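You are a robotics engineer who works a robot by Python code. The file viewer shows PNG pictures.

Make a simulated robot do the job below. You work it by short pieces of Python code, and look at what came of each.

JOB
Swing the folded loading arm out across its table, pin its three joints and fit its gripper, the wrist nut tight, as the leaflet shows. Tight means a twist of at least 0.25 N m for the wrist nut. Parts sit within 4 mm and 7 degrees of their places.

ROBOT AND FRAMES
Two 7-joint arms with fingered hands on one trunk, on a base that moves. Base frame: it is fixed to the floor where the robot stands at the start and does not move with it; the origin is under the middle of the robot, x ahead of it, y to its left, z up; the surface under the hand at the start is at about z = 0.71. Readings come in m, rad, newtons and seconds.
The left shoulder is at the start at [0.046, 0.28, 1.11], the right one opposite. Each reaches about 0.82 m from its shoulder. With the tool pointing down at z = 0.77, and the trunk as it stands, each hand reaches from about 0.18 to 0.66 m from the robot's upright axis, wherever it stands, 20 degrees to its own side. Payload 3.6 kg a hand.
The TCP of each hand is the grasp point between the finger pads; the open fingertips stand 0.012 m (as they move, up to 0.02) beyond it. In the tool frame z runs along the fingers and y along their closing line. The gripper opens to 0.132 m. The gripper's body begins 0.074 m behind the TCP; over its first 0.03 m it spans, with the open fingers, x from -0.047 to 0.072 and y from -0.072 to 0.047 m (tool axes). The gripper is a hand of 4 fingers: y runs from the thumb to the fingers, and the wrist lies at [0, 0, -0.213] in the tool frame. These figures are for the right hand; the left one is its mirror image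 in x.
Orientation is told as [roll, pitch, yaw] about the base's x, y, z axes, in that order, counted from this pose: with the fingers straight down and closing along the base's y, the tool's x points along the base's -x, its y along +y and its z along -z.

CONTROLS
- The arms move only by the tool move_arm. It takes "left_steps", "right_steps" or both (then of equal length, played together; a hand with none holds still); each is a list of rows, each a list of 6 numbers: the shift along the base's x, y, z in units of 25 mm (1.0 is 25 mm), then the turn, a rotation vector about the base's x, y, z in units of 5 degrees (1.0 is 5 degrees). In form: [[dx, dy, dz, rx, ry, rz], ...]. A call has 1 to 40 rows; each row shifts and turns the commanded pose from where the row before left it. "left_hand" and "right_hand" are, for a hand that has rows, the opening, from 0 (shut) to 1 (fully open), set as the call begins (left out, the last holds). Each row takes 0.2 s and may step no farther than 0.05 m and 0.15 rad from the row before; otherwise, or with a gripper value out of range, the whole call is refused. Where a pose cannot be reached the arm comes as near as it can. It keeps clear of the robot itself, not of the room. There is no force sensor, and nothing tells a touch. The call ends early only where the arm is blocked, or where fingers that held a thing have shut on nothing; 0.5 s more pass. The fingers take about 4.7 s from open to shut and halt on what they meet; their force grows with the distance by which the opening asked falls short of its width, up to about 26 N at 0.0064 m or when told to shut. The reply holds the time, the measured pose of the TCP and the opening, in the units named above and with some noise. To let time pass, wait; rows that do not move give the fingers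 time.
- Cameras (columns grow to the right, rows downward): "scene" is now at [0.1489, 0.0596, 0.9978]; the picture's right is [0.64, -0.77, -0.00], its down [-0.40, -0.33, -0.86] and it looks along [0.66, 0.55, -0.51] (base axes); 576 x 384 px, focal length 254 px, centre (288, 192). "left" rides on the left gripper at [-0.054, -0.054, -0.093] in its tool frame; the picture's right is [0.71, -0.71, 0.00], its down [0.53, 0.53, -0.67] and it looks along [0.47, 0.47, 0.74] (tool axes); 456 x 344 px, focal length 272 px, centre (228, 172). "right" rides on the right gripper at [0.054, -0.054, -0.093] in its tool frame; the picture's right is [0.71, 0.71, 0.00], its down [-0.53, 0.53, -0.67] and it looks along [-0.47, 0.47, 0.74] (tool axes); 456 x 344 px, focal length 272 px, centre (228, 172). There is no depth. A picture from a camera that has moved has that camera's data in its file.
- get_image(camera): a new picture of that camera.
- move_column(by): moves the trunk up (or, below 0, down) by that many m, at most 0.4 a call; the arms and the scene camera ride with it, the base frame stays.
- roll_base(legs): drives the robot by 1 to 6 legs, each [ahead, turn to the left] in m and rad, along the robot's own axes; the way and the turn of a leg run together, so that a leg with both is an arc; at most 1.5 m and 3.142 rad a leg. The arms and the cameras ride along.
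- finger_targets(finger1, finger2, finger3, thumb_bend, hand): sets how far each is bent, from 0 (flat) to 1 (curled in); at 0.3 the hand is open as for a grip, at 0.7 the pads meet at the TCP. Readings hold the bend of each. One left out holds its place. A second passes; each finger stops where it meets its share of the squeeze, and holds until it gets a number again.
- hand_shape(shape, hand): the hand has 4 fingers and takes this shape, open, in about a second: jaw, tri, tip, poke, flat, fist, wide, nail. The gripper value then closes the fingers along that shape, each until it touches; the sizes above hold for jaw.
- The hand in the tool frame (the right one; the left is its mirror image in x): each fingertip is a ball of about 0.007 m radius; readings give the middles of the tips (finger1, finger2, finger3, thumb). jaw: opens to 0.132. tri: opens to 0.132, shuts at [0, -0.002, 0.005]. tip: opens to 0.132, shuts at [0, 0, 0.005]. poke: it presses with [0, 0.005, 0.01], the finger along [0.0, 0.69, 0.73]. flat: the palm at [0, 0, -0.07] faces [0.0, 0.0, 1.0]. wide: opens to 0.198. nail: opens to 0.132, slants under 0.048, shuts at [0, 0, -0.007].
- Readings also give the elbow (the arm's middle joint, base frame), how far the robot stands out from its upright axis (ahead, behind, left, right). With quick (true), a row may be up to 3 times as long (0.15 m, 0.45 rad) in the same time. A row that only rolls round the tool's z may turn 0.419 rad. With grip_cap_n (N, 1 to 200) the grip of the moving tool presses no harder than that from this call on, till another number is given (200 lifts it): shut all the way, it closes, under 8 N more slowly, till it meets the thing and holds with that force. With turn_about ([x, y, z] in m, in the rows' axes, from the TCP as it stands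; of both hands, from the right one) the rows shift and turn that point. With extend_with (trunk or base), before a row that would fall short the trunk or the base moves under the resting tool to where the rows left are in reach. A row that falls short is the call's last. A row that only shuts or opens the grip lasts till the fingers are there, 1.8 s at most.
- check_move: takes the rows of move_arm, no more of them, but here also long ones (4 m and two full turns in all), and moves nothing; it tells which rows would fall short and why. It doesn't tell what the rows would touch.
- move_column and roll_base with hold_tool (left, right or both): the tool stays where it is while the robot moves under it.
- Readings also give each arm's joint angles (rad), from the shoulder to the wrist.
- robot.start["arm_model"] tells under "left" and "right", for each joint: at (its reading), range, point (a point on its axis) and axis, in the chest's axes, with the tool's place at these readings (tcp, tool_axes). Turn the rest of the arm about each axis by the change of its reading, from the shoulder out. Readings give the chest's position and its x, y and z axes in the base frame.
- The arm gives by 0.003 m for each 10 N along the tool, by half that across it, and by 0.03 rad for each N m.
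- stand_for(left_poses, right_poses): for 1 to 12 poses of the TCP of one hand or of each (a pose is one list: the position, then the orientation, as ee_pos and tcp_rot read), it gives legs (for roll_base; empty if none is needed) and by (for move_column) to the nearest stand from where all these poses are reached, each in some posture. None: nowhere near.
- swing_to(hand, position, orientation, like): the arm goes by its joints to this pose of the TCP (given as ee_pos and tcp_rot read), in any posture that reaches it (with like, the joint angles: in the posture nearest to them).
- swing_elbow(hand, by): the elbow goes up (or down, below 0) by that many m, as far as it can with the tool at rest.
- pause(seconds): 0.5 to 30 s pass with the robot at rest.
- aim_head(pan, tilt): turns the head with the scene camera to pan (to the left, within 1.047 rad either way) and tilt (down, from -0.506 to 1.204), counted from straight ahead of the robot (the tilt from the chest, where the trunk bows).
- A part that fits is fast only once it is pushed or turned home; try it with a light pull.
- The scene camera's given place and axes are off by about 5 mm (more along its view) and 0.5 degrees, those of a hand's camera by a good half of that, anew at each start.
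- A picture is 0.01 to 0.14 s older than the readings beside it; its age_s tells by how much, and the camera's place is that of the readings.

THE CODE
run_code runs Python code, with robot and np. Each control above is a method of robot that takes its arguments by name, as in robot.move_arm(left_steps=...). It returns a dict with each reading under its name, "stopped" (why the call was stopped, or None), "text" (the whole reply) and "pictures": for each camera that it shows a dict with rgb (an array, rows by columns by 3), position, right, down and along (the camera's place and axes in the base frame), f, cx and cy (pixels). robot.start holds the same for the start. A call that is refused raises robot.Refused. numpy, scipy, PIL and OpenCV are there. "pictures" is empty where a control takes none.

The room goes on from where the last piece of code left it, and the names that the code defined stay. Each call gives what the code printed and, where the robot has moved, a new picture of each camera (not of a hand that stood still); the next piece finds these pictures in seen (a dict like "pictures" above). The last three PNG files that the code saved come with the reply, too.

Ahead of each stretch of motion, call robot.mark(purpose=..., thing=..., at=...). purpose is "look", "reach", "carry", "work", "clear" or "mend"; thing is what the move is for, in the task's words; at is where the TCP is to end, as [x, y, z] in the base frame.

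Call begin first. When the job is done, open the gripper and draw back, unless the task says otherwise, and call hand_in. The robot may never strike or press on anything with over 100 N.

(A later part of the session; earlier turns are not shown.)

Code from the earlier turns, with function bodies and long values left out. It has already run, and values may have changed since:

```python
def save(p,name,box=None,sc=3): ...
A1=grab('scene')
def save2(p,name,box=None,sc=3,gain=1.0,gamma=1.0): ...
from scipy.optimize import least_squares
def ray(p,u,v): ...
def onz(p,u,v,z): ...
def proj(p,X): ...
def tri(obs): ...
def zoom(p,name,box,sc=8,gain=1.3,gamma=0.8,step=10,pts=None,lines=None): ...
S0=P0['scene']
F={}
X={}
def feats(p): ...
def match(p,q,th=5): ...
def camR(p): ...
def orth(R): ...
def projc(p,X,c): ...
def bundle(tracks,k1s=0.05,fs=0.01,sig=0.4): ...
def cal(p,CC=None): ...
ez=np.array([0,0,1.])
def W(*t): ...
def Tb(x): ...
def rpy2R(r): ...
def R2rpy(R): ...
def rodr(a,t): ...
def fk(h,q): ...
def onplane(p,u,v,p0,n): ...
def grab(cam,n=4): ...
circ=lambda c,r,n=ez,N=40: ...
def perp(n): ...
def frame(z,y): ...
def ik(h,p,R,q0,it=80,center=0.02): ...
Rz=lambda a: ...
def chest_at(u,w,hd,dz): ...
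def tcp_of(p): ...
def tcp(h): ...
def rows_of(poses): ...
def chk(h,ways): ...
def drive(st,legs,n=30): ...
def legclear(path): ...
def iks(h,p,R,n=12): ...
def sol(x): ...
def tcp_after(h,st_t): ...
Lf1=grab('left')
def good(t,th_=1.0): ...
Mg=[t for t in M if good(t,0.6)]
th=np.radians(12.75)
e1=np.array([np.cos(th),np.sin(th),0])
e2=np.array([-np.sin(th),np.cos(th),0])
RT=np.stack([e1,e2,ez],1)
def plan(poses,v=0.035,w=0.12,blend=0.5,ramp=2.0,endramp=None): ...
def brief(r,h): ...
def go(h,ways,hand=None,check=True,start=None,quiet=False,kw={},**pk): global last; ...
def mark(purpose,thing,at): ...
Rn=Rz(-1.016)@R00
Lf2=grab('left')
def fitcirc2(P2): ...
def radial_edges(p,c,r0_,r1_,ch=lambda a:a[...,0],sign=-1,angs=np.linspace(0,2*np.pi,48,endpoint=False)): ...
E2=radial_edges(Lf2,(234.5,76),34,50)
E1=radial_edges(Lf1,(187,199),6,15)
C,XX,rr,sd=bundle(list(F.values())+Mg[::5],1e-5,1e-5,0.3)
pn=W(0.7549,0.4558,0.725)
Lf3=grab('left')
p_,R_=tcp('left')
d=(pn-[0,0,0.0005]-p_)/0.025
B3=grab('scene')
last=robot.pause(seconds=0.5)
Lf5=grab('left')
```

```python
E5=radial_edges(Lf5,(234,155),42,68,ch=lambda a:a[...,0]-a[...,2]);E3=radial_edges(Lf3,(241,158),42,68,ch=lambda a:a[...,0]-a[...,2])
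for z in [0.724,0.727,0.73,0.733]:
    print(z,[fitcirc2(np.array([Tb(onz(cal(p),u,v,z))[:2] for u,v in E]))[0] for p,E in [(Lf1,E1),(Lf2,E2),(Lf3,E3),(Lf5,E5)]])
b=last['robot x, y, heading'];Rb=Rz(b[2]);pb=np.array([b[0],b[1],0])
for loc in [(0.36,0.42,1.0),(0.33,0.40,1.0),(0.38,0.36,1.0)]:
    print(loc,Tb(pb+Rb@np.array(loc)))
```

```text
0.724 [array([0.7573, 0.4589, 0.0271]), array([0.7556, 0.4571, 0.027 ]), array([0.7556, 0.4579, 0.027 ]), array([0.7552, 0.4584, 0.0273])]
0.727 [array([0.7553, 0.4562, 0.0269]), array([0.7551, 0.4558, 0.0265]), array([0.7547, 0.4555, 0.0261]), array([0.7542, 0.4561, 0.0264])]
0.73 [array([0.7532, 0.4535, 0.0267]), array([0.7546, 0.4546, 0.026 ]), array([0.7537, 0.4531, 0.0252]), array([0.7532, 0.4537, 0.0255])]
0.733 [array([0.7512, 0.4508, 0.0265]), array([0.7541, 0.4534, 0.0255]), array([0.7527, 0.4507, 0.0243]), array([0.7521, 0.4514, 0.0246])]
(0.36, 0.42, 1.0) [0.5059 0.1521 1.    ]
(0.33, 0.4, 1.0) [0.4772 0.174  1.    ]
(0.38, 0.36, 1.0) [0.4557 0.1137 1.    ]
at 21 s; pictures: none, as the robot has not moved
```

```python
park=pb+Rb@np.array((0.31,0.43,1.055))
mark('carry','wrist nut',park+[0,0,0.1])
p_,R_=tcp('left')
go('left',[(p_+[0,0,0.1],Rn),(W(0.68,0.42,1.0),Rz(0.5)@Rn),(park,Rz(1.2)@Rn)],v=0.035,blend=1.0,ramp=3)
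last=robot.move_column(by=0.1);brief(last,'left');print(last['stands out'],last['chest position'],last['chest axes'])
b=last['robot x, y, heading'];st0=(*Tb([b[0],b[1],0])[:2],b[2]-th)
def sol(x): return [[x[0],x[1]],[0.0,x[2]]]
z_=least_squares(lambda x:drive(st0,sol(x))[-1]-[-0.06,0.66,0],[-0.3,-0.2,1.4])
legs=[[round(float(a),4),round(float(b),4)] for a,b in sol(z_.x)];p=drive(st0,legs);print(legs,p[-1],legclear(p),p[:,0].max())
```

```text
t 25.1 stopped None | left T [0.5014 0.2003 1.057 ] z [-0.0003  0.0017 -1.    ] y [0.0276 0.9996 0.0017] w 0.0445
   q [ 0.609  1.916 -0.201  2.091 -1.089  1.703  0.244] elbow [0.5515 0.4816 1.2197] bend [0.57, 0.55, 0.56, 0.58] tips [[-0.0283, 0.0002, 0.0049], [0.0008, 0.0319, 0.0052], [0.0314, 0.0004, 0.0051], [-0.0009, -0.0261, 0.0049]]
    ["left joints allow a turn about the tool's z of: [3.316, -3.142]"]
   rows 20 err mm [ 2.3031 -2.3677  2.0085] deg [0.0971 0.0143 0.6278]
t 26.9 stopped None | left T [0.4985 0.2018 1.154 ] z [-0.0035  0.0025 -1.    ] y [0.029  0.9996 0.0024] w 0.0445
   q [ 0.632  1.808 -0.197  2.079 -1.141  1.792  0.29 ] elbow [0.5595 0.4749 1.2967] bend [0.57, 0.55, 0.56, 0.58] tips [[-0.0283, 0.0002, 0.0049], [0.0008, 0.0319, 0.0052], [0.0314, 0.0004, 0.0051], [-0.0009, -0.0261, 0.0049]]
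[0.413, 0.255, 0.653, 0.346] [-0.0867, 0.3419, 1.2011] [[0.5257, -0.8505, -0.0149], [0.8506, 0.5258, -0.0003], [0.0081, -0.0125, 0.9999]]
[[-0.3098, -0.3261], [0.0, 1.5656]] [-0.06  0.66 -0.  ] [np.float64(0.331), np.float64(0.035)] -0.008355354875163716
at 27 s; pictures: scene, right, left
```

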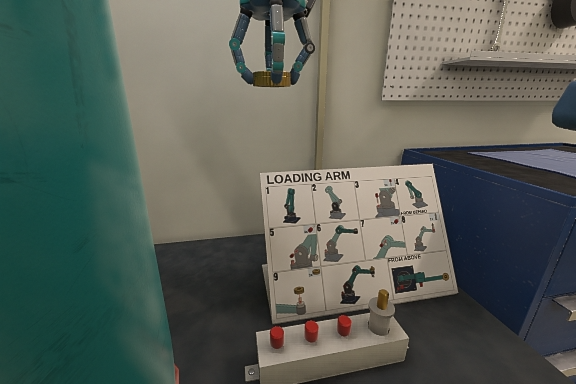

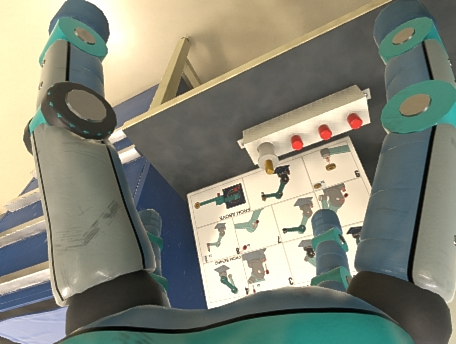

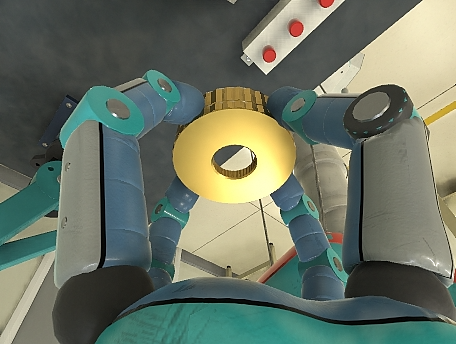

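```python
B4=grab('scene');R2=grab('right');Lf6=grab('left')
zoom(B4,'a.png',(215,0,330,100),9)
def base():
    b=last['robot x, y, heading'];return np.array([*Tb([b[0],b[1],0])[:2],b[2]-th])
st0=base()
z_=least_squares(lambda x:drive(st0,sol(x))[-1]-[-0.07,0.645,0],[-0.3,-0.2,1.4])
mark('reach','loading arm',tcp_after('right',(-0.07,0.645,0)))
last=robot.roll_base(legs=[[float(z_.x[0]),float(z_.x[1])]]);print(last['stopped'],base())
st0=base();p=drive(st0,[[0,-st0[2]]]);print(legclear(p))
assert min(legclear(p))>0.03
last=robot.roll_base(legs=[[0.0,float(-st0[2])]]);print(last['stopped'],base())
last=robot.aim_head(pan=0.0,tilt=0.4)
G1=grab('scene');R3=grab('right');Lf7=grab('left');brief(last,'right');brief(last,'left')
zoom(cal(G1),'b.png',(200,60,380,340),4)
```

```text
None [-0.0724  0.6384 -1.4685]
[np.float64(0.53), np.float64(0.056)]
None [-0.0717  0.5813  0.0195]
t 35.9 stopped None | right T [0.2145 0.627  1.12  ] z [-0.0021  0.0001 -1.    ] y [-0.017   0.9999  0.0001] w 0.132
   q [ 1.623  0.237 -0.92   1.82   1.681 -1.902  0.347] elbow [0.2833 0.3626 1.24  ] bend [0.3, 0.3, 0.3, 0.3] tips [[0.0721, 0.0001, 0.0057], [-0.0008, 0.0711, 0.0048], [-0.0725, -0.0001, 0.0052], [-0.0003, -0.0728, 0.0047]]
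t 35.9 stopped None | left T [0.2323 1.0193 1.1543] z [-0.0048 -0.0011 -1.    ] y [-0.9388  0.3445  0.0041] w 0.0445
   q [ 0.628  1.808 -0.195  2.073 -1.141  1.794  0.276] elbow [-0.0092  1.1613  1.2961] bend [0.57, 0.55, 0.56, 0.58] tips [[-0.0283, 0.0002, 0.0049], [0.0008, 0.0319, 0.0052], [0.0314, 0.0004, 0.0051], [-0.0009, -0.0261, 0.0049]]
at 36 s; pictures: scene, right, left, a.png, b.png
```

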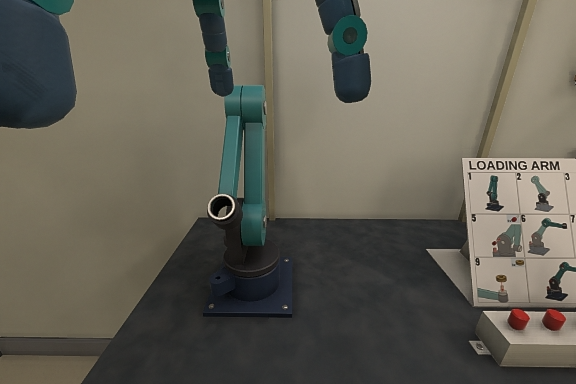

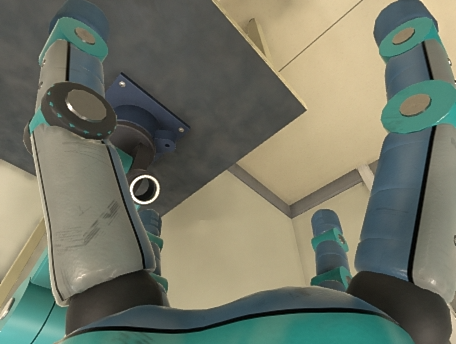

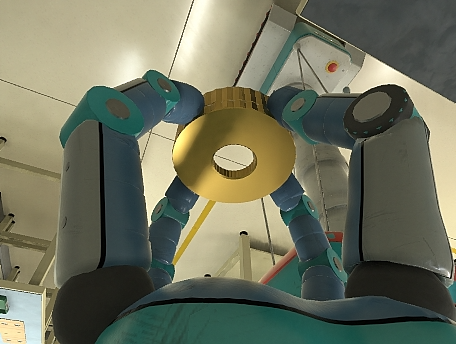

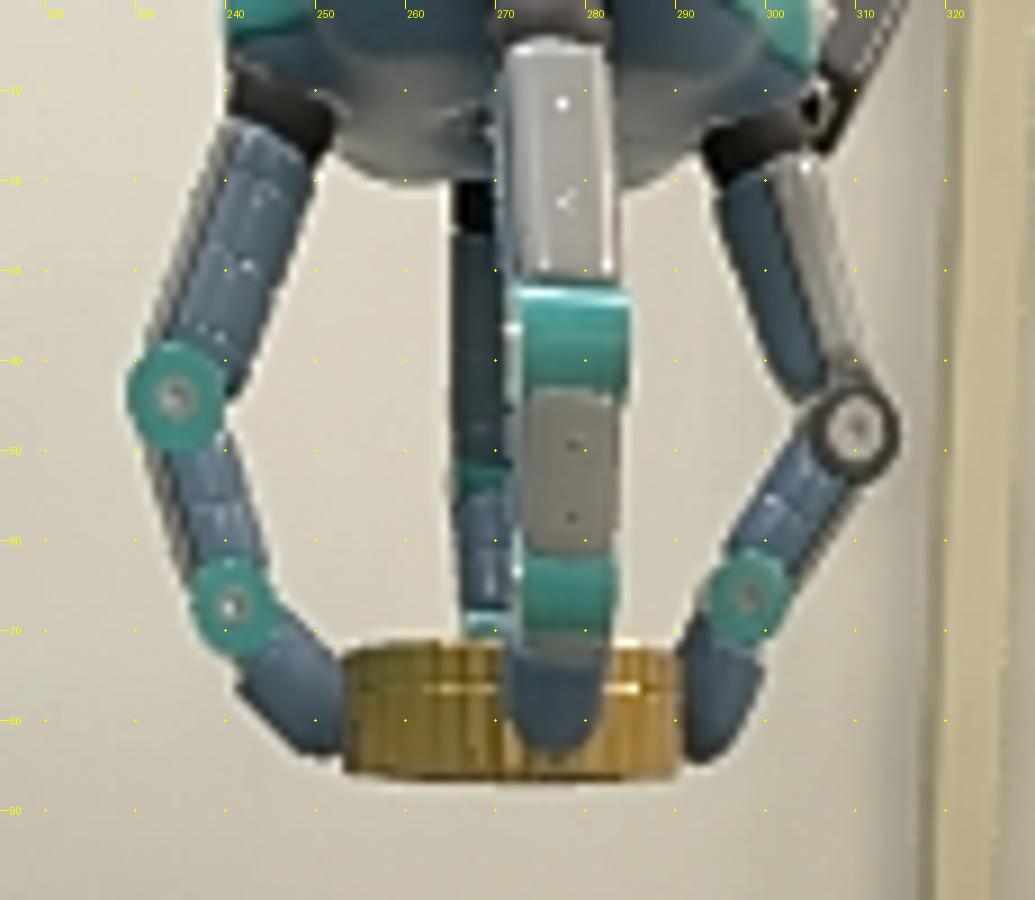

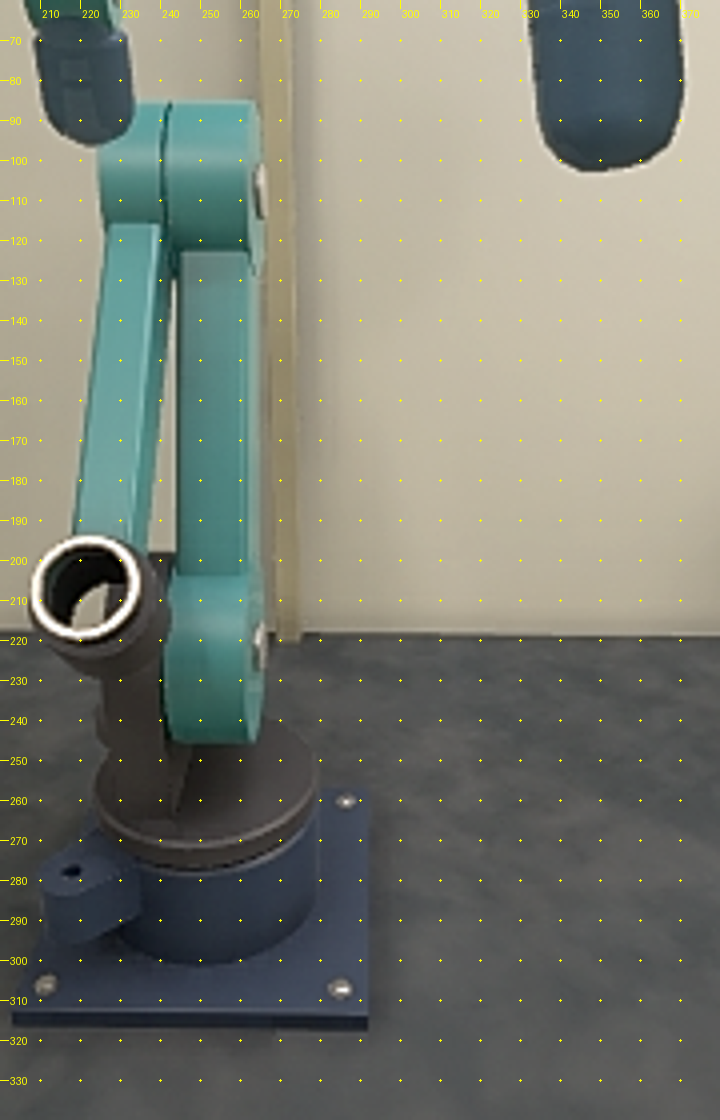

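```python
zoom(cal(G1),'a.png',(195,185,305,325),9,2.0,0.7,pts=[X[k] for k in ['screwN','screwL','screwR','cornerN']])
zoom(cal(R3),'b.png',(95,65,200,215),9,1.8,0.7,pts=[X[k] for k in ['screwN','screwL','screwR','cornerN']])
```

```text
at 36 s; pictures: a.png, b.png
```

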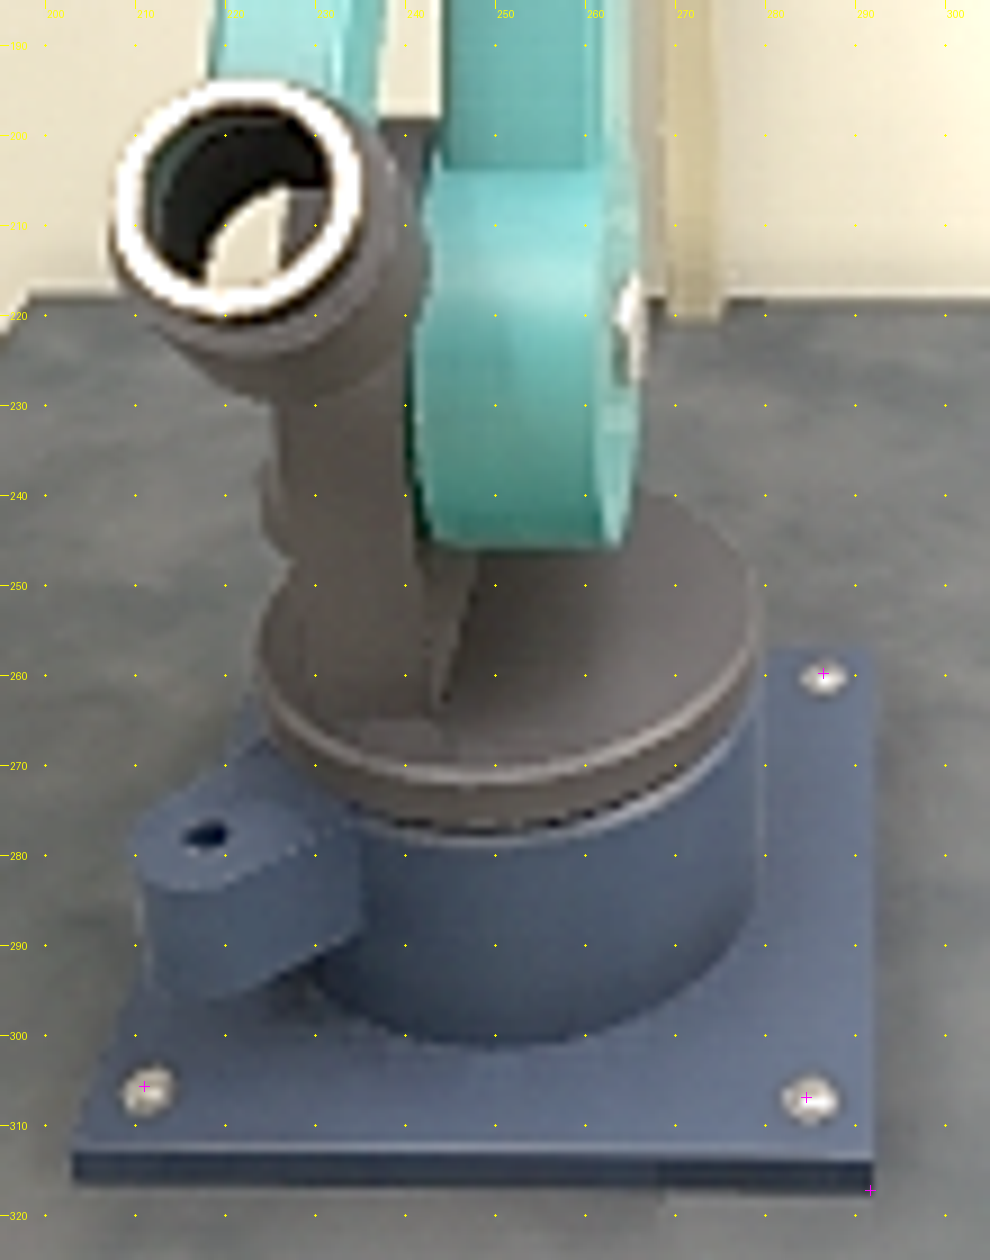

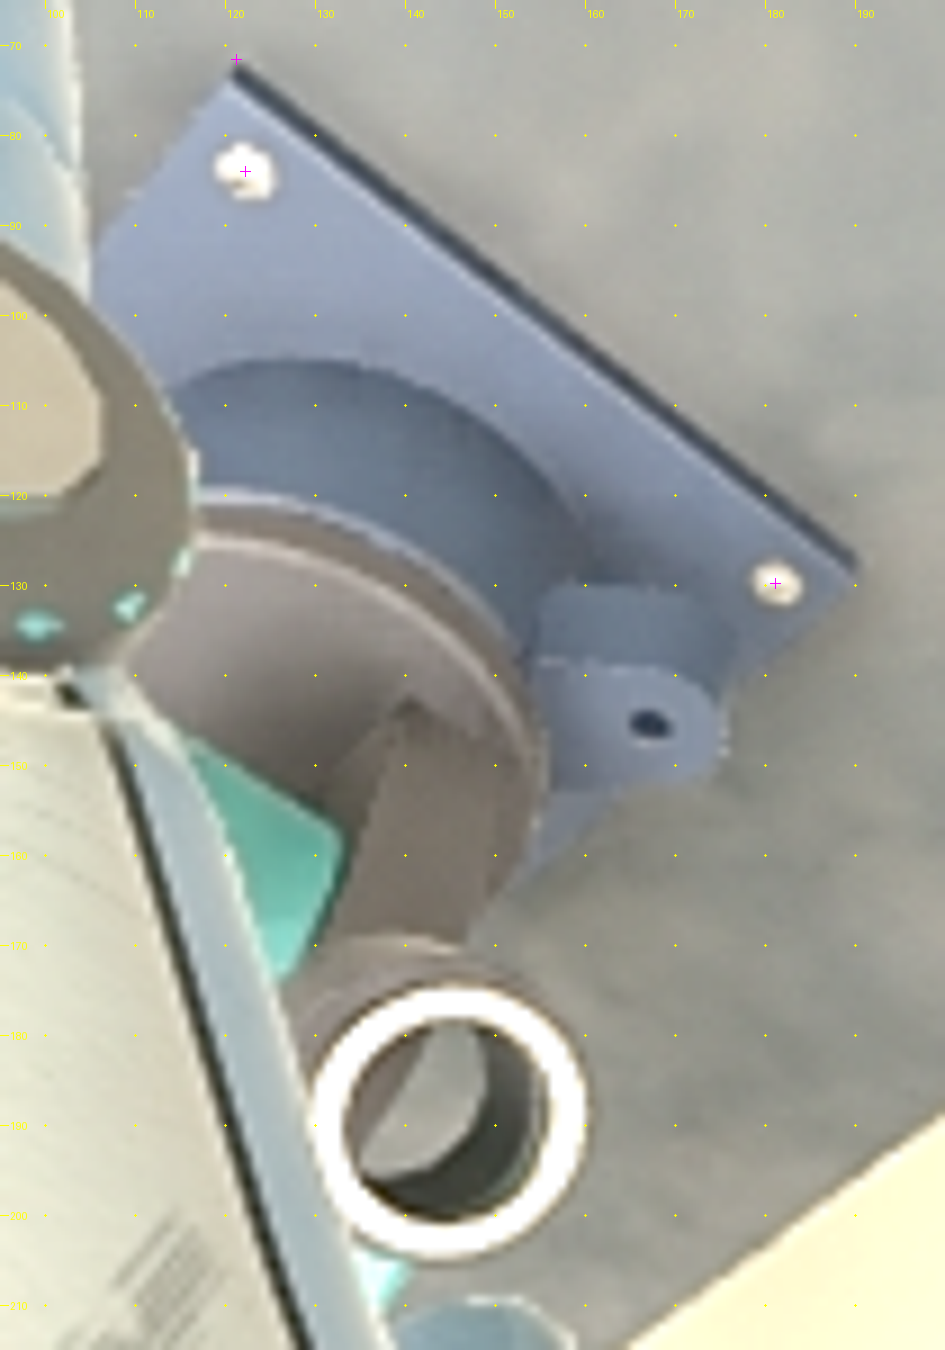

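```python
F['screwN']+=[(G1,284.9,307.1),(R3,122.2,84)]
F['screwL']+=[(G1,211.3,306.1),(R3,181.3,129.8)]
F['screwR']+=[(G1,286.4,260.2)]
F['cornerN']+=[(G1,292,317.5),(R3,121.3,72)]
F['lug']=[(G1,217.8,277.6),(R3,167.1,145.3),(S0,92.5,145.2),(A1,215.5,213.6)]
F['sleeve0']=[(G1,221.5,206.7),(R3,145,189.6),(S0,50.2,72.8),(A1,204.6,159.7)]
F['cap0']=[(G1,265.4,221.5),(A1,247.1,186.2),(S0,125.7,106.2)]
def rebundle():
    global C
    C,XX,rr,sd=bundle(list(F.values())+Mg[::8],1e-5,1e-5,0.3)
    print(C[:,:6],sd[:,:6],np.std(rr),sep='\n')
    for k,x in zip(F,XX):X[k]=x
rebundle()
for k in F:print(k,Tb(X[k]),np.abs(tri([(cal(p),u,v) for p,u,v in F[k]])[1]).max())
cc=(X['screwL']+X['screwR'])/2;print('centre',Tb(cc),'lug rel',Tb(X['lug']-cc))
# model in table frame
m0=dict(cu=Tb(cc)[0],cw=Tb(cc)[1],z0=0.7095,Rb=0.058,Rd=0.056,zd=0.083,zb=0.069,hs=0.158,L1=0.22,L2=0.2,Rs=0.045,Re=0.038,b0=-0.004,b1=0.032,bc0=-0.030,bc1=-0.006,bf0=-0.034,bf1=-0.006,wu=0.024,wf=0.018,bu0=0.0,bu1=0.028,bb0=-0.031,bb1=-0.009,Rsl=0.022,sl0=-0.02,sl1=0.02,sl2=0.031,Rsp=0.018,yaw=-np.pi/2,sh=np.radians(-20),fa=np.radians(-45))
def parts(m):
    c=W(m['cu'],m['cw'],m['z0']);a=Rz(m['yaw'])@(-e2);b=Rz(m['yaw'])@e1
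    S=c+m['hs']*ez;du=np.sin(m['sh'])*a+np.cos(m['sh'])*ez;nu=np.cos(m['sh'])*a-np.sin(m['sh'])*ez
    E=S+m['L1']*du;df=np.cos(m['fa'])*a+np.sin(m['fa'])*ez;nf=-np.sin(m['fa'])*a+np.cos(m['fa'])*ez
    Wr=E+m['L2']*df+b*(m['bf0']+m['bf1'])/2
    return dict(c=c,a=a,b=b,S=S,E=E,Wr=Wr,du=du,nu=nu,df=df,nf=nf)
def wire(m,N=48):
    g=parts(m);c,a,b,S,E,Wr,du,nu,df,nf=[g[k] for k in ['c','a','b','S','E','Wr','du','nu','df','nf']]
    t=np.linspace(0,2*np.pi,N+1)[:,None]
    ci=lambda o,r,x,y:o+r*(np.cos(t)*x+np.sin(t)*y)
    li=lambda p,q:p+(q-p)*np.linspace(0,1,N//2)[:,None]
    L={}
    L['base0']=ci(c+0.01*ez,m['Rb'],e1,e2);L['disc']=ci(c+m['zd']*ez,m['Rd'],e1,e2)
    for k in ['b0','b1']:
        L['sh'+k]=ci(S+b*m[k],m['Rs'],a,ez);L['el'+k]=ci(E+b*m[k],m['Re'],a,ez)
    L['chk']=ci(S+b*m['bc0'],m['Rs'],a,ez)[:N//2+1];L['elf']=ci(E+b*m['bf0'],m['Re'],a,ez)
    for sg in (-1,1):
        L['ch%d'%sg]=li(S+b*m['bc0']+sg*a*m['Rs'],c+m['zd']*ez+b*m['bc0']+sg*a*m['Rs'])
        for k in ['bu0','bu1']:L[k+str(sg)]=li(S+b*m[k]+sg*nu*m['wu']+du*0.045,E+b*m[k]+sg*nu*m['wu']-du*0.036)
        for k in ['bb0','bb1']:L[k+str(sg)]=li(E+b*m[k]+sg*nf*m['wf']+df*0.04,E+b*m[k]+sg*nf*m['wf']+df*(m['L2']-0.025))
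    L['sl0']=ci(Wr+nf*m['sl0'],m['Rsl'],df,b);L['sl1']=ci(Wr+nf*m['sl1'],m['Rsl'],df,b);L['sl2']=ci(Wr+nf*m['sl2'],m['Rsp'],df,b)
    return L
zoom(cal(A1),'a.png',(185,85,305,265),7,lines=wire(m0).values())
zoom(cal(G1),'b.png',(190,75,310,320),5.5,1.8,lines=wire(m0).values())
```

```text
[[ 0.0067 -0.0009 -0.0047  0.0026  0.0049 -0.0002]
 [-0.004  -0.0002  0.0021 -0.0061  0.0032  0.0081]
 [-0.0052  0.0006 -0.001  -0.0032 -0.      0.005 ]]
[[0.0004 0.0006 0.0003 0.0008 0.0007 0.0003]
 [0.0009 0.0011 0.0008 0.0019 0.0014 0.0013]
 [0.0008 0.0007 0.0005 0.0013 0.0015 0.0007]]
0.1517891512249474
rack_FL_top [0.3611 0.249  0.7608] 0.4
rack_FR_top [0.3605 0.0091 0.762 ] 0.8
rack_BR_top [0.4209 0.0089 0.7612] 0.3
rack_FR_bot [0.3611 0.0091 0.7104] 0.5
rack_FL_bot [0.3613 0.249  0.7098] 0.4
tab screw [ 0.3902 -0.0029  0.7146] 0.4
pin1 [0.3913 0.2192 0.7867] 0.3
pin2 [0.3915 0.1641 0.7866] 0.2
pin3 [0.3913 0.1089 0.7867] 0.3
stud [0.3917 0.0463 0.8316] 0.7
screwN [0.4606 0.5889 0.7208] 0.2
screwL [0.4601 0.7313 0.7217] 0.2
cornerN [0.4473 0.5754 0.7092] 0.4
rack_BL_top [0.4214 0.2493 0.7609] 0.1
screwR [0.6025 0.5886 0.7214] 0.4
cornerR [0.6169 0.5774 0.7073] 0.5
nut [0.7554 0.4566 0.7256] 0.7
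lug [0.4737 0.716  0.7791] 0.2
sleeve0 [0.4385 0.6839 0.946 ] 0.7
cap0 [0.5311 0.6283 0.869 ] 0.2
centre [0.5313 0.6599 0.7215] lug rel [-0.0576  0.056   0.0575]
at 36 s; pictures: a.png, b.png
```

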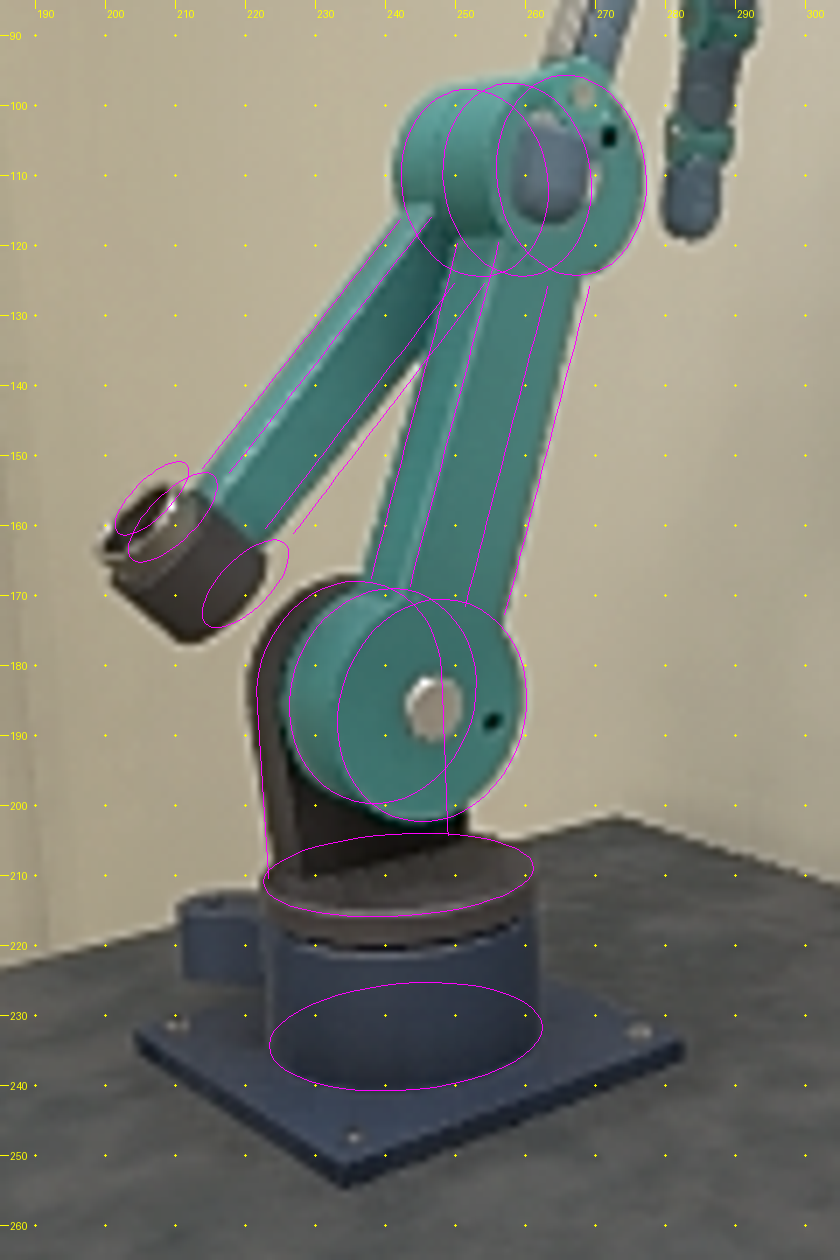

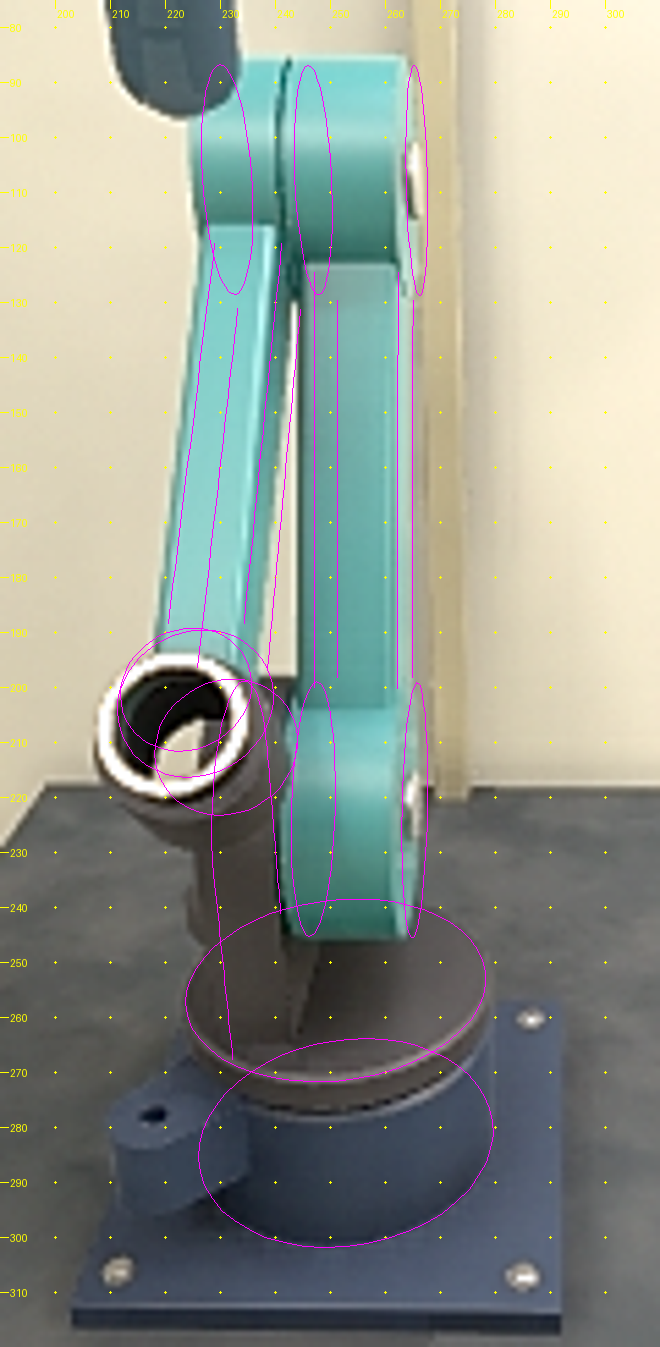

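```python
m0.update(L2=0.21,b0=-0.007,b1=0.029,bf0=-0.038,bf1=-0.009,bc0=-0.033,bc1=-0.009,bu0=-0.004,bu1=0.026,bb0=-0.035,bb1=-0.012,hs=0.159,zd=0.084,Rsl=0.023,Rsp=0.02)
g=parts(m0);print('sleeve top model',Tb(g['Wr']+g['nf']*m0['sl2']),Tb(X['sleeve0']))
for nm,p,u,v,o in [('sh',A1,255.3,187.8,'S'),('sh',S0,137.7,108.3,'S'),('cap',A1,247.1,186.2,'S'),('el',A1,271.9,104.5,'E')]:
    q=onplane(cal(p),u,v,g['S']+g['b']*(m0['b1']+(0.003 if nm=='cap' else 0)),g['b'])-g[o]
    print(nm,q@g['du'],q@g['nu'],np.hypot(q@g['du'],q@g['nu']),np.degrees(np.arctan2(q@g['nu'],q@g['du'])))
def sd_cyl(P,o,ax,r,h0,h1):
    d=P-o;t=d@ax;rad=np.linalg.norm(d-np.outer(t,ax),axis=1)-r;hh=np.maximum(h0-t,t-h1)
    return np.minimum(np.maximum(rad,hh),0)+np.hypot(np.maximum(rad,0),np.maximum(hh,0))
def sd_box(P,o,axs,lo,hi):
    d=(P-o)@np.array(axs).T;q=np.maximum(np.array(lo)-d,d-np.array(hi))
    return np.minimum(q.max(1),0)+np.linalg.norm(np.maximum(q,0),axis=1)
def sdf(P,m,skip=()):
    g=parts(m);c,a,b,S,E,Wr,du,nu,df,nf=[g[k] for k in ['c','a','b','S','E','Wr','du','nu','df','nf']]
    D={'table':P[:,2]-0.71,'plate':sd_box(P,c,[e1,e2,ez],[-.085,-.085,0],[.085,.085,.011]),'base':sd_cyl(P,c,ez,m['Rb'],0,m['zd']),
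     'lug':sd_cyl(P,c+W(-.0566,.0566,0),ez,0.016,0.04,m['zd']),'pinhead':sd_cyl(P,c+W(-.0566,.0566,0),ez,0.011,m['zd'],m['zd']+0.026),
     'cheek':np.minimum(sd_cyl(P,S,b,m['Rs'],m['bc0'],m['b1']),sd_box(P,S,[a,b,ez],[-.045,m['bc0'],-.08],[.045,m['bc1'],0])),
     'upper':sd_box(P,S,[du,nu,b],[0,-m['wu'],m['bu0']],[m['L1'],m['wu'],m['bu1']]),'elbow':sd_cyl(P,E,b,m['Re'],m['bf0'],m['b1']),
     'fore':sd_box(P,E,[df,nf,b],[0,-m['wf'],m['bb0']],[m['L2']-.02,m['wf'],m['bb1']]),'sleeve':sd_cyl(P,Wr,nf,m['Rsl'],m['sl0'],m['sl2']),
     'rack':sd_box(P,np.zeros(3),[e1,e2,ez],[.361,.009,.7],[.421,.249,.761]),
     'leaflet':sd_box(P,W(0.478,0,0.71),[W(0.53,0,0.848),e2,W(0.848,0,-0.53)],[0,-.22,0],[.31,.235,.02])}
    return {k:v for k,v in D.items() if k not in skip}
def hand_spheres(rs,h='right'):
    S_=[];sx=1 if h=='right' else -1
    for r,d in zip(rs,[(sx,0),(0,1),(-sx,0),(0,-1)]):
        k1=np.interp(r,[0.007,0.03,0.045,0.073],[0.046,0.055,0.064,0.064]);k2=np.interp(r,[0.007,0.03,0.045,0.073],[0.023,0.044,0.058,0.073])
        J=np.array([(0.037,-0.085),(k1,-0.044),(k2,-0.013),(r,0.005)])
        for i in range(3):
            for t in np.linspace(0,1,6):
                q=J[i]*(1-t)+J[i+1]*t;S_.append((q[0]*d[0],q[0]*d[1],q[1],0.009 if i<2 else 0.008))
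    for z,r in [(-0.084,0.047),(-0.1,0.047),(-0.12,0.042),(-0.15,0.038),(-0.18,0.038)]:
        for t in np.linspace(0,2*np.pi,24,endpoint=False):S_.append(((r-.01)*np.cos(t),(r-.01)*np.sin(t),z,0.01))
    S_+=[(0,0,-0.213,0.052),(0.062*sx,-0.062,-0.103,0.026)]
    return np.array(S_)
def clear(p,R,rs,m,skip=(),h='right'):
    S_=hand_spheres(rs,h);D=sdf(p+S_[:,:3]@R.T,m,skip)
    o=sorted([(round(float((v-S_[:,3]).min()),4),k,int(np.argmin(v-S_[:,3])//18)) for k,v in D.items()])
    return o[:3]
def tilted(t,az):
    t,az=np.radians(t),np.radians(az)
    return RT@Rz(az)@frame((np.sin(t),0,-np.cos(t)),(0,1,0))
def chest(): return np.array(last['chest position']),orth(np.array(last['chest axes']).T)
def ikw(h,p,R,q0=None):
    pc,Rc=chest();q,e,P=ik(h,Rc.T@(p-pc),Rc.T@R,last[h+'_joint angles'] if q0 is None else q0)
    return np.round(q,2),round(e,4),np.round(Tb(Rc@P[3]+pc),2)
m1=dict(m0,yaw=0.0)
ph=X['lug'].copy();ph[2]=0.8115
for t in [25,30,35,40]:
    for az in [10,20,30]:
        print(t,az,clear(ph,tilted(t,az),(0.06,0.025,0.027,0.025),m1,('pinhead','lug','base')),ikw('right',ph,tilted(t,az)))
print('hole2',ikw('right',W(0.485,0.683,0.887),tilted(90,0)))
```

```text
sleeve top model [0.4361 0.6834 0.9487] [0.4385 0.6839 0.946 ]
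sh 0.0010242146331220308 -0.030634781766424132 0.030651898301591922 -88.08513975610019
sh 0.0006213911577750827 -0.030935902718890546 0.030942142847637757 -88.84928834746876
cap 0.00013367796769162091 0.0007872622682651146 0.0007985309499825886 80.36303330557517
el 0.0216331893764099 -0.013807608225866394 0.025664078544039477 -32.548478207589824
25 10 [(0.0073, 'cheek', 2), (0.0307, 'upper', 2), (0.0577, 'plate', 0)] (array([ 1.33, -0.37, -1.37,  0.26,  1.  , -0.93, -0.66]), np.float64(0.0064), array([0.19, 0.5 , 1.11]))
25 20 [(0.0061, 'cheek', 3), (0.0353, 'upper', 2), (0.0552, 'fore', 8)] (array([ 1.31, -0.31, -1.33,  0.34,  1.  , -0.9 , -0.85]), np.float64(0.0), array([0.2 , 0.49, 1.1 ]))
25 30 [(0.0007, 'cheek', 3), (0.037, 'upper', 3), (0.0476, 'fore', 8)] (array([ 1.29, -0.23, -1.33,  0.47,  1.04, -0.88, -1.01]), np.float64(0.0), array([0.22, 0.46, 1.1 ]))
30 10 [(0.0065, 'cheek', 2), (0.0329, 'upper', 2), (0.0526, 'plate', 0)] (array([ 1.29, -0.31, -1.37,  0.43,  0.81, -0.94, -0.5 ]), np.float64(0.0), array([0.2 , 0.48, 1.1 ]))
30 20 [(0.0057, 'cheek', 3), (0.0365, 'upper', 2), (0.0518, 'plate', 0)] (array([ 1.26, -0.2 , -1.37,  0.6 ,  0.82, -0.91, -0.63]), np.float64(0.0), array([0.22, 0.45, 1.09]))
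30 30 [(0.0016, 'cheek', 3), (0.0405, 'upper', 2), (0.0507, 'plate', 0)] (array([ 1.24, -0.13, -1.35,  0.68,  0.87, -0.86, -0.83]), np.float64(0.0), array([0.23, 0.43, 1.09]))
35 10 [(0.0061, 'cheek', 2), (0.0361, 'upper', 2), (0.0476, 'plate', 0)] (array([ 1.24, -0.24, -1.4 ,  0.6 ,  0.64, -0.96, -0.34]), np.float64(0.0), array([0.21, 0.46, 1.08]))
35 20 [(0.0054, 'cheek', 3), (0.0386, 'upper', 2), (0.0469, 'plate', 0)] (array([ 1.21, -0.15, -1.38,  0.74,  0.65, -0.91, -0.5 ]), np.float64(0.0), array([0.22, 0.44, 1.08]))
35 30 [(0.0017, 'cheek', 3), (0.0415, 'upper', 2), (0.046, 'plate', 0)] (array([ 1.19, -0.08, -1.36,  0.8 ,  0.71, -0.83, -0.7 ]), np.float64(0.0), array([0.23, 0.42, 1.08]))
40 10 [(0.0061, 'cheek', 2), (0.0397, 'upper', 2), (0.0428, 'plate', 0)] (array([ 1.2 , -0.21, -1.41,  0.69,  0.48, -0.97, -0.23]), np.float64(0.0), array([0.21, 0.45, 1.07]))
40 20 [(0.0051, 'cheek', 3), (0.0416, 'upper', 2), (0.0423, 'plate', 0)] (array([ 1.17, -0.12, -1.39,  0.82,  0.49, -0.9 , -0.38]), np.float64(0.0), array([0.22, 0.42, 1.07]))
40 30 [(0.0014, 'cheek', 3), (0.0416, 'plate', 0), (0.0435, 'upper', 2)] (array([ 1.14, -0.05, -1.36,  0.89,  0.55, -0.81, -0.59]), np.float64(0.0), array([0.23, 0.4 , 1.06]))
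hole2 (array([ 0.92, -0.26, -1.4 ,  0.71, -0.79, -1.28,  0.4 ]), np.float64(0.0), array([0.17, 0.44, 1.01]))
at 36 s; pictures: none, as the robot has not moved
```

```python
m0['fa']=np.radians(-46.0)
g=parts(m0);print(Tb(g['Wr']+g['nf']*m0['sl2']),Tb(X['sleeve0']))
ps0=X['sleeve0']-g['nf']*0.017
Rs0=frame(-g['nf'],e2)@Rz(np.radians(45))
mark('reach','wrist sleeve of the loading arm',ps0)
last=robot.roll_base(legs=[[0.035,0.19]]);print(last['stopped'],base())
def about(pose,o,ax,ang):
    Q=rodr(ax,ang);return o+Q@(pose[0]-o),Q@pose[1]
pre=(ps0+g['nf']*0.06,Rs0)
print(clear(ps0,Rs0,[0.045]*4,m0),clear(ps0,Rs0,[0.028]*4,m0,('sleeve',)))
print(chk('right',[pre,(ps0,Rs0)]+[about((ps0,Rs0),g['c'],ez,np.radians(a)) for a in range(15,106,15)]))
go('right',[pre],hand=0.58,v=0.03)
R4=grab('right');G2=grab('scene')
zoom(cal(R4),'a.png',(100,0,380,260),4,1.4,lines=wire(m0).values())
```

```text
[0.4384 0.6834 0.9457] [0.4385 0.6839 0.946 ]
None [-0.0383  0.5773  0.2025]
[(0.0119, 'fore', 2), (0.0135, 'sleeve', 3), (0.0482, 'cheek', 2)] [(-0.0001, 'fore', 2), (0.0462, 'cheek', 2), (0.0535, 'upper', 2)]
every row is in reach
right fingertips at the last pose, as now bent (base frame): [[0.359, 0.626, 0.897], [0.326, 0.689, 0.97], [0.417, 0.736, 0.97], [0.45, 0.673, 0.896]]
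t 41.5 stopped None | right T [0.4083 0.6845 0.9782] z [ 0.717  -0.0012 -0.697 ] y [0.4945 0.7056 0.5075] w 0.0757
   q [ 1.536  0.236 -1.51   1.759  0.75  -1.735  1.271] elbow [0.3549 0.4225 1.1971] bend [0.47, 0.47, 0.47, 0.47] tips [[0.0451, 0.0006, 0.0051], [-0.0004, 0.0452, 0.0048], [-0.0449, -0.0005, 0.0051], [-0.0001, -0.0455, 0.0048]]
    ["right joints allow a turn about the tool's z of: [2.618, -2.793]"]
   rows 13 err mm [0.733  0.5808 2.396 ] deg [ 0.0391  0.1886 -0.1305]
at 42 s; pictures: scene, right, left, a.png
```

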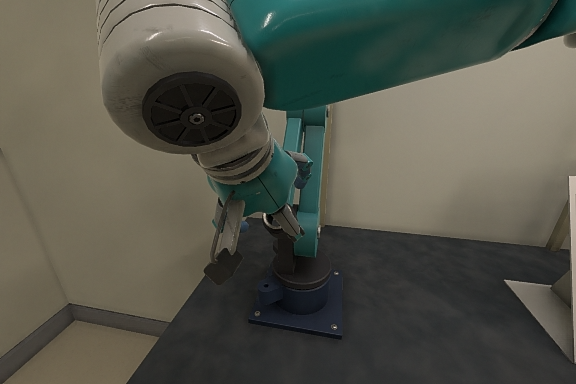

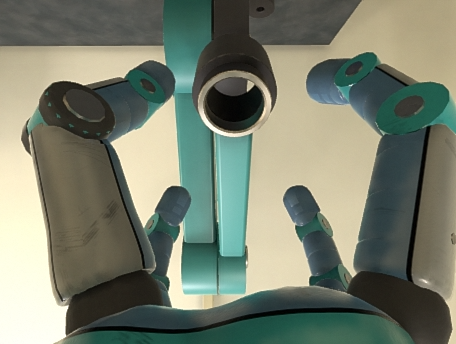

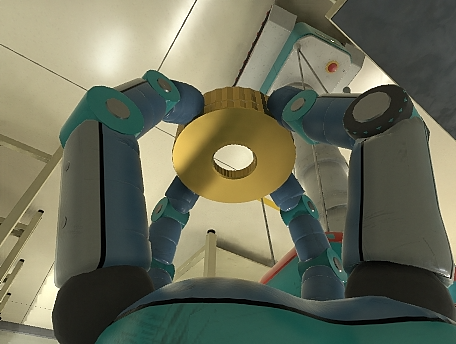

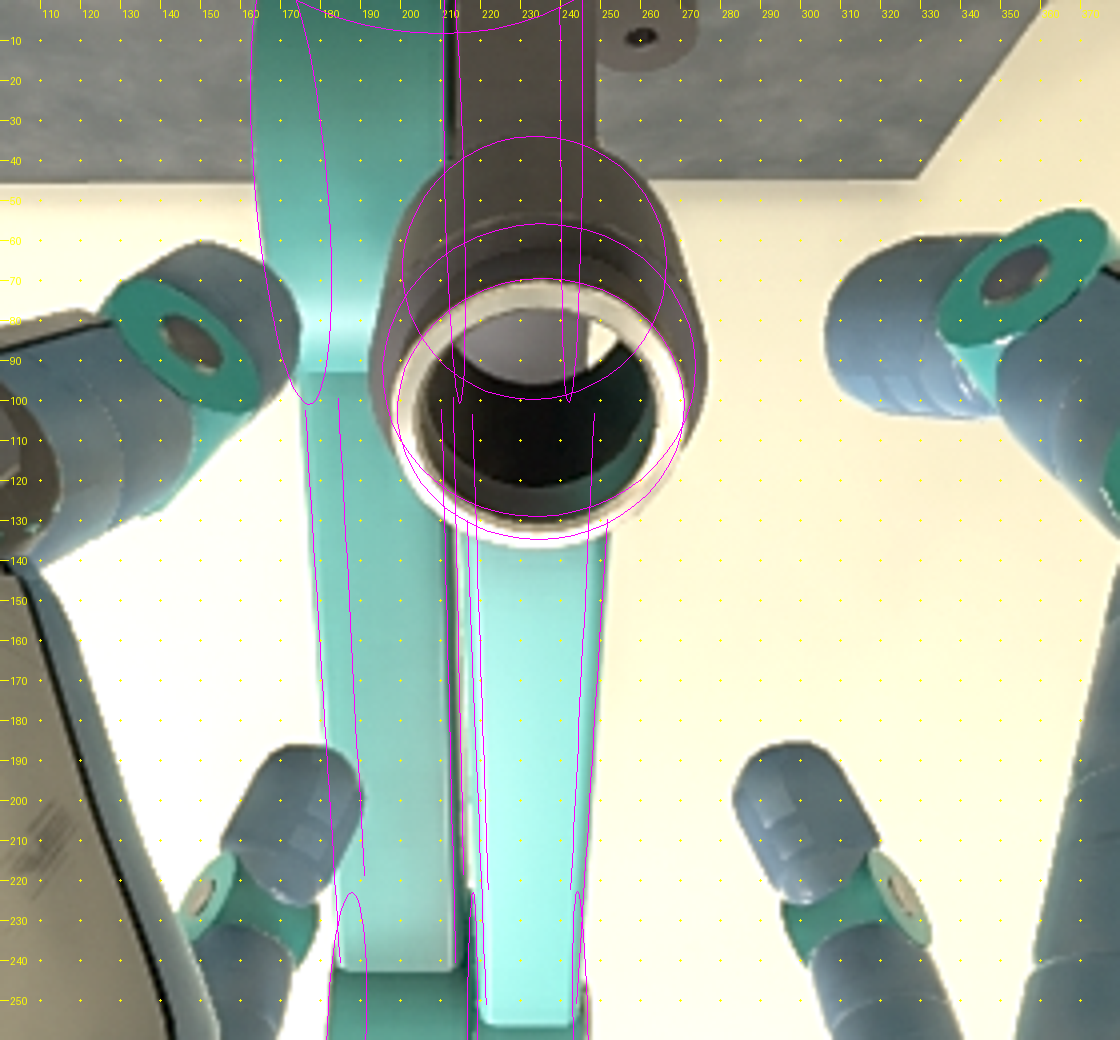

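```python
_hs=hand_spheres
def hand_spheres(rs,h='right'):
    S_=_hs(rs,h);sx=1 if h=='right' else -1
    return np.r_[S_,[(0.082*sx,-0.082,-0.13,0.028)]]
m0.update(Rsl=0.0243,Rsp=0.0207,bc0=-0.036,Rs=0.0445)
q=Tb(onz(cal(R4),260.6,9.0,0.7935)-g['c']);ql=Tb(X['lug']-g['c'])
print(q,np.hypot(*q[:2]),np.degrees(np.arctan2(q[1],q[0])),np.hypot(*ql[:2]),np.degrees(np.arctan2(ql[1],ql[0])))
CMD={'right':pre}
go('right',[(ps0,Rs0)],hand=0.52,v=0.025)
R5=grab('right')
last=robot.move_arm(right_steps=[[0]*6],right_hand=0.0,grip_cap_n=16);brief(last,'right')
R6=grab('right');G3=grab('scene')
```

```text
[0.0576 0.0569 0.084 ] 0.0809919909736242 44.62108287058627 0.08037078589776296 135.821382343343
t 43.0 stopped None | right T [0.4509 0.6817 0.9342] z [ 0.7234 -0.0022 -0.6905] y [0.4897 0.7067 0.5107] w 0.0673
   q [ 1.48   0.239 -1.592  1.616  0.675 -1.58   1.227] elbow [0.3574 0.4131 1.1749] bend [0.5, 0.5, 0.5, 0.49] tips [[0.0399, 0.0002, 0.0062], [0.0003, 0.0402, 0.006], [-0.0397, 0.0004, 0.0061], [-0.0005, -0.0411, 0.0051]]
    ["right joints allow a turn about the tool's z of: [2.618, -2.618]"]
   rows 5 err mm [ 0.0988 -2.1409  0.0737] deg [-0.0627 -0.3341 -0.1166]
t 44.9 stopped None | right T [0.4502 0.6821 0.9324] z [ 0.7231  0.0002 -0.6907] y [0.4893 0.7057 0.5124] w 0.0426
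   q [ 1.48   0.237 -1.592  1.614  0.674 -1.58   1.227] elbow [0.353  0.4102 1.1764] bend [0.57, 0.56, 0.58, 0.57] tips [[0.028, -0.0004, 0.0048], [-0.0002, 0.0297, 0.0047], [-0.0263, -0.0001, 0.0052], [-0.0008, -0.0275, 0.005]]
    ["right joints allow a turn about the tool's z of: [2.618, -2.618]"]
at 45 s; pictures: scene, right
```

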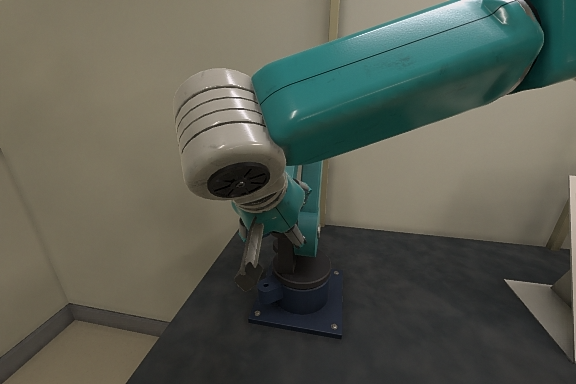

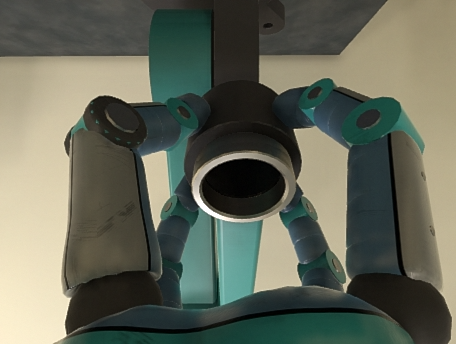

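```python
grip0=tcp('right')
mark('work','turret of the loading arm',about(grip0,g['c'],ez,np.pi/2)[0])
go('right',[about(grip0,g['c'],ez,np.radians(a)) for a in np.linspace(4,84,21)],w=np.radians(5),blend=0,ramp=3)
R7=grab('right');G4=grab('scene')
m1=dict(m0,yaw=np.radians(-6))
zoom(cal(G4),'a.png',(225,80,365,345),4.5,1.8,0.7,lines=wire(m1).values())
zoom(cal(G4),'b.png',(240,215,330,315),11,2.2,0.7)
```

```text
t 49.4 stopped None | right T [0.4972 0.5837 0.933 ] z [ 0.0744  0.718  -0.6921] y [-0.6449  0.564   0.5158] w 0.0428
   q [ 1.731  0.794 -2.22   1.604  0.454  0.274  0.426] elbow [0.3629 0.2617 1.2883] bend [0.57, 0.56, 0.58, 0.57] tips [[0.0293, -0.0004, 0.0052], [0.0003, 0.0286, 0.0064], [-0.0263, -0.0001, 0.0052], [-0.0003, -0.026, 0.0036]]
    ["right joints allow a turn about the tool's z of: [2.967, -4.712]"]
   rows 20 err mm [-3.6216  2.0939  0.5732] deg [-0.0695  0.3604 -0.2669]
at 49 s; pictures: scene, right, a.png, b.png
```

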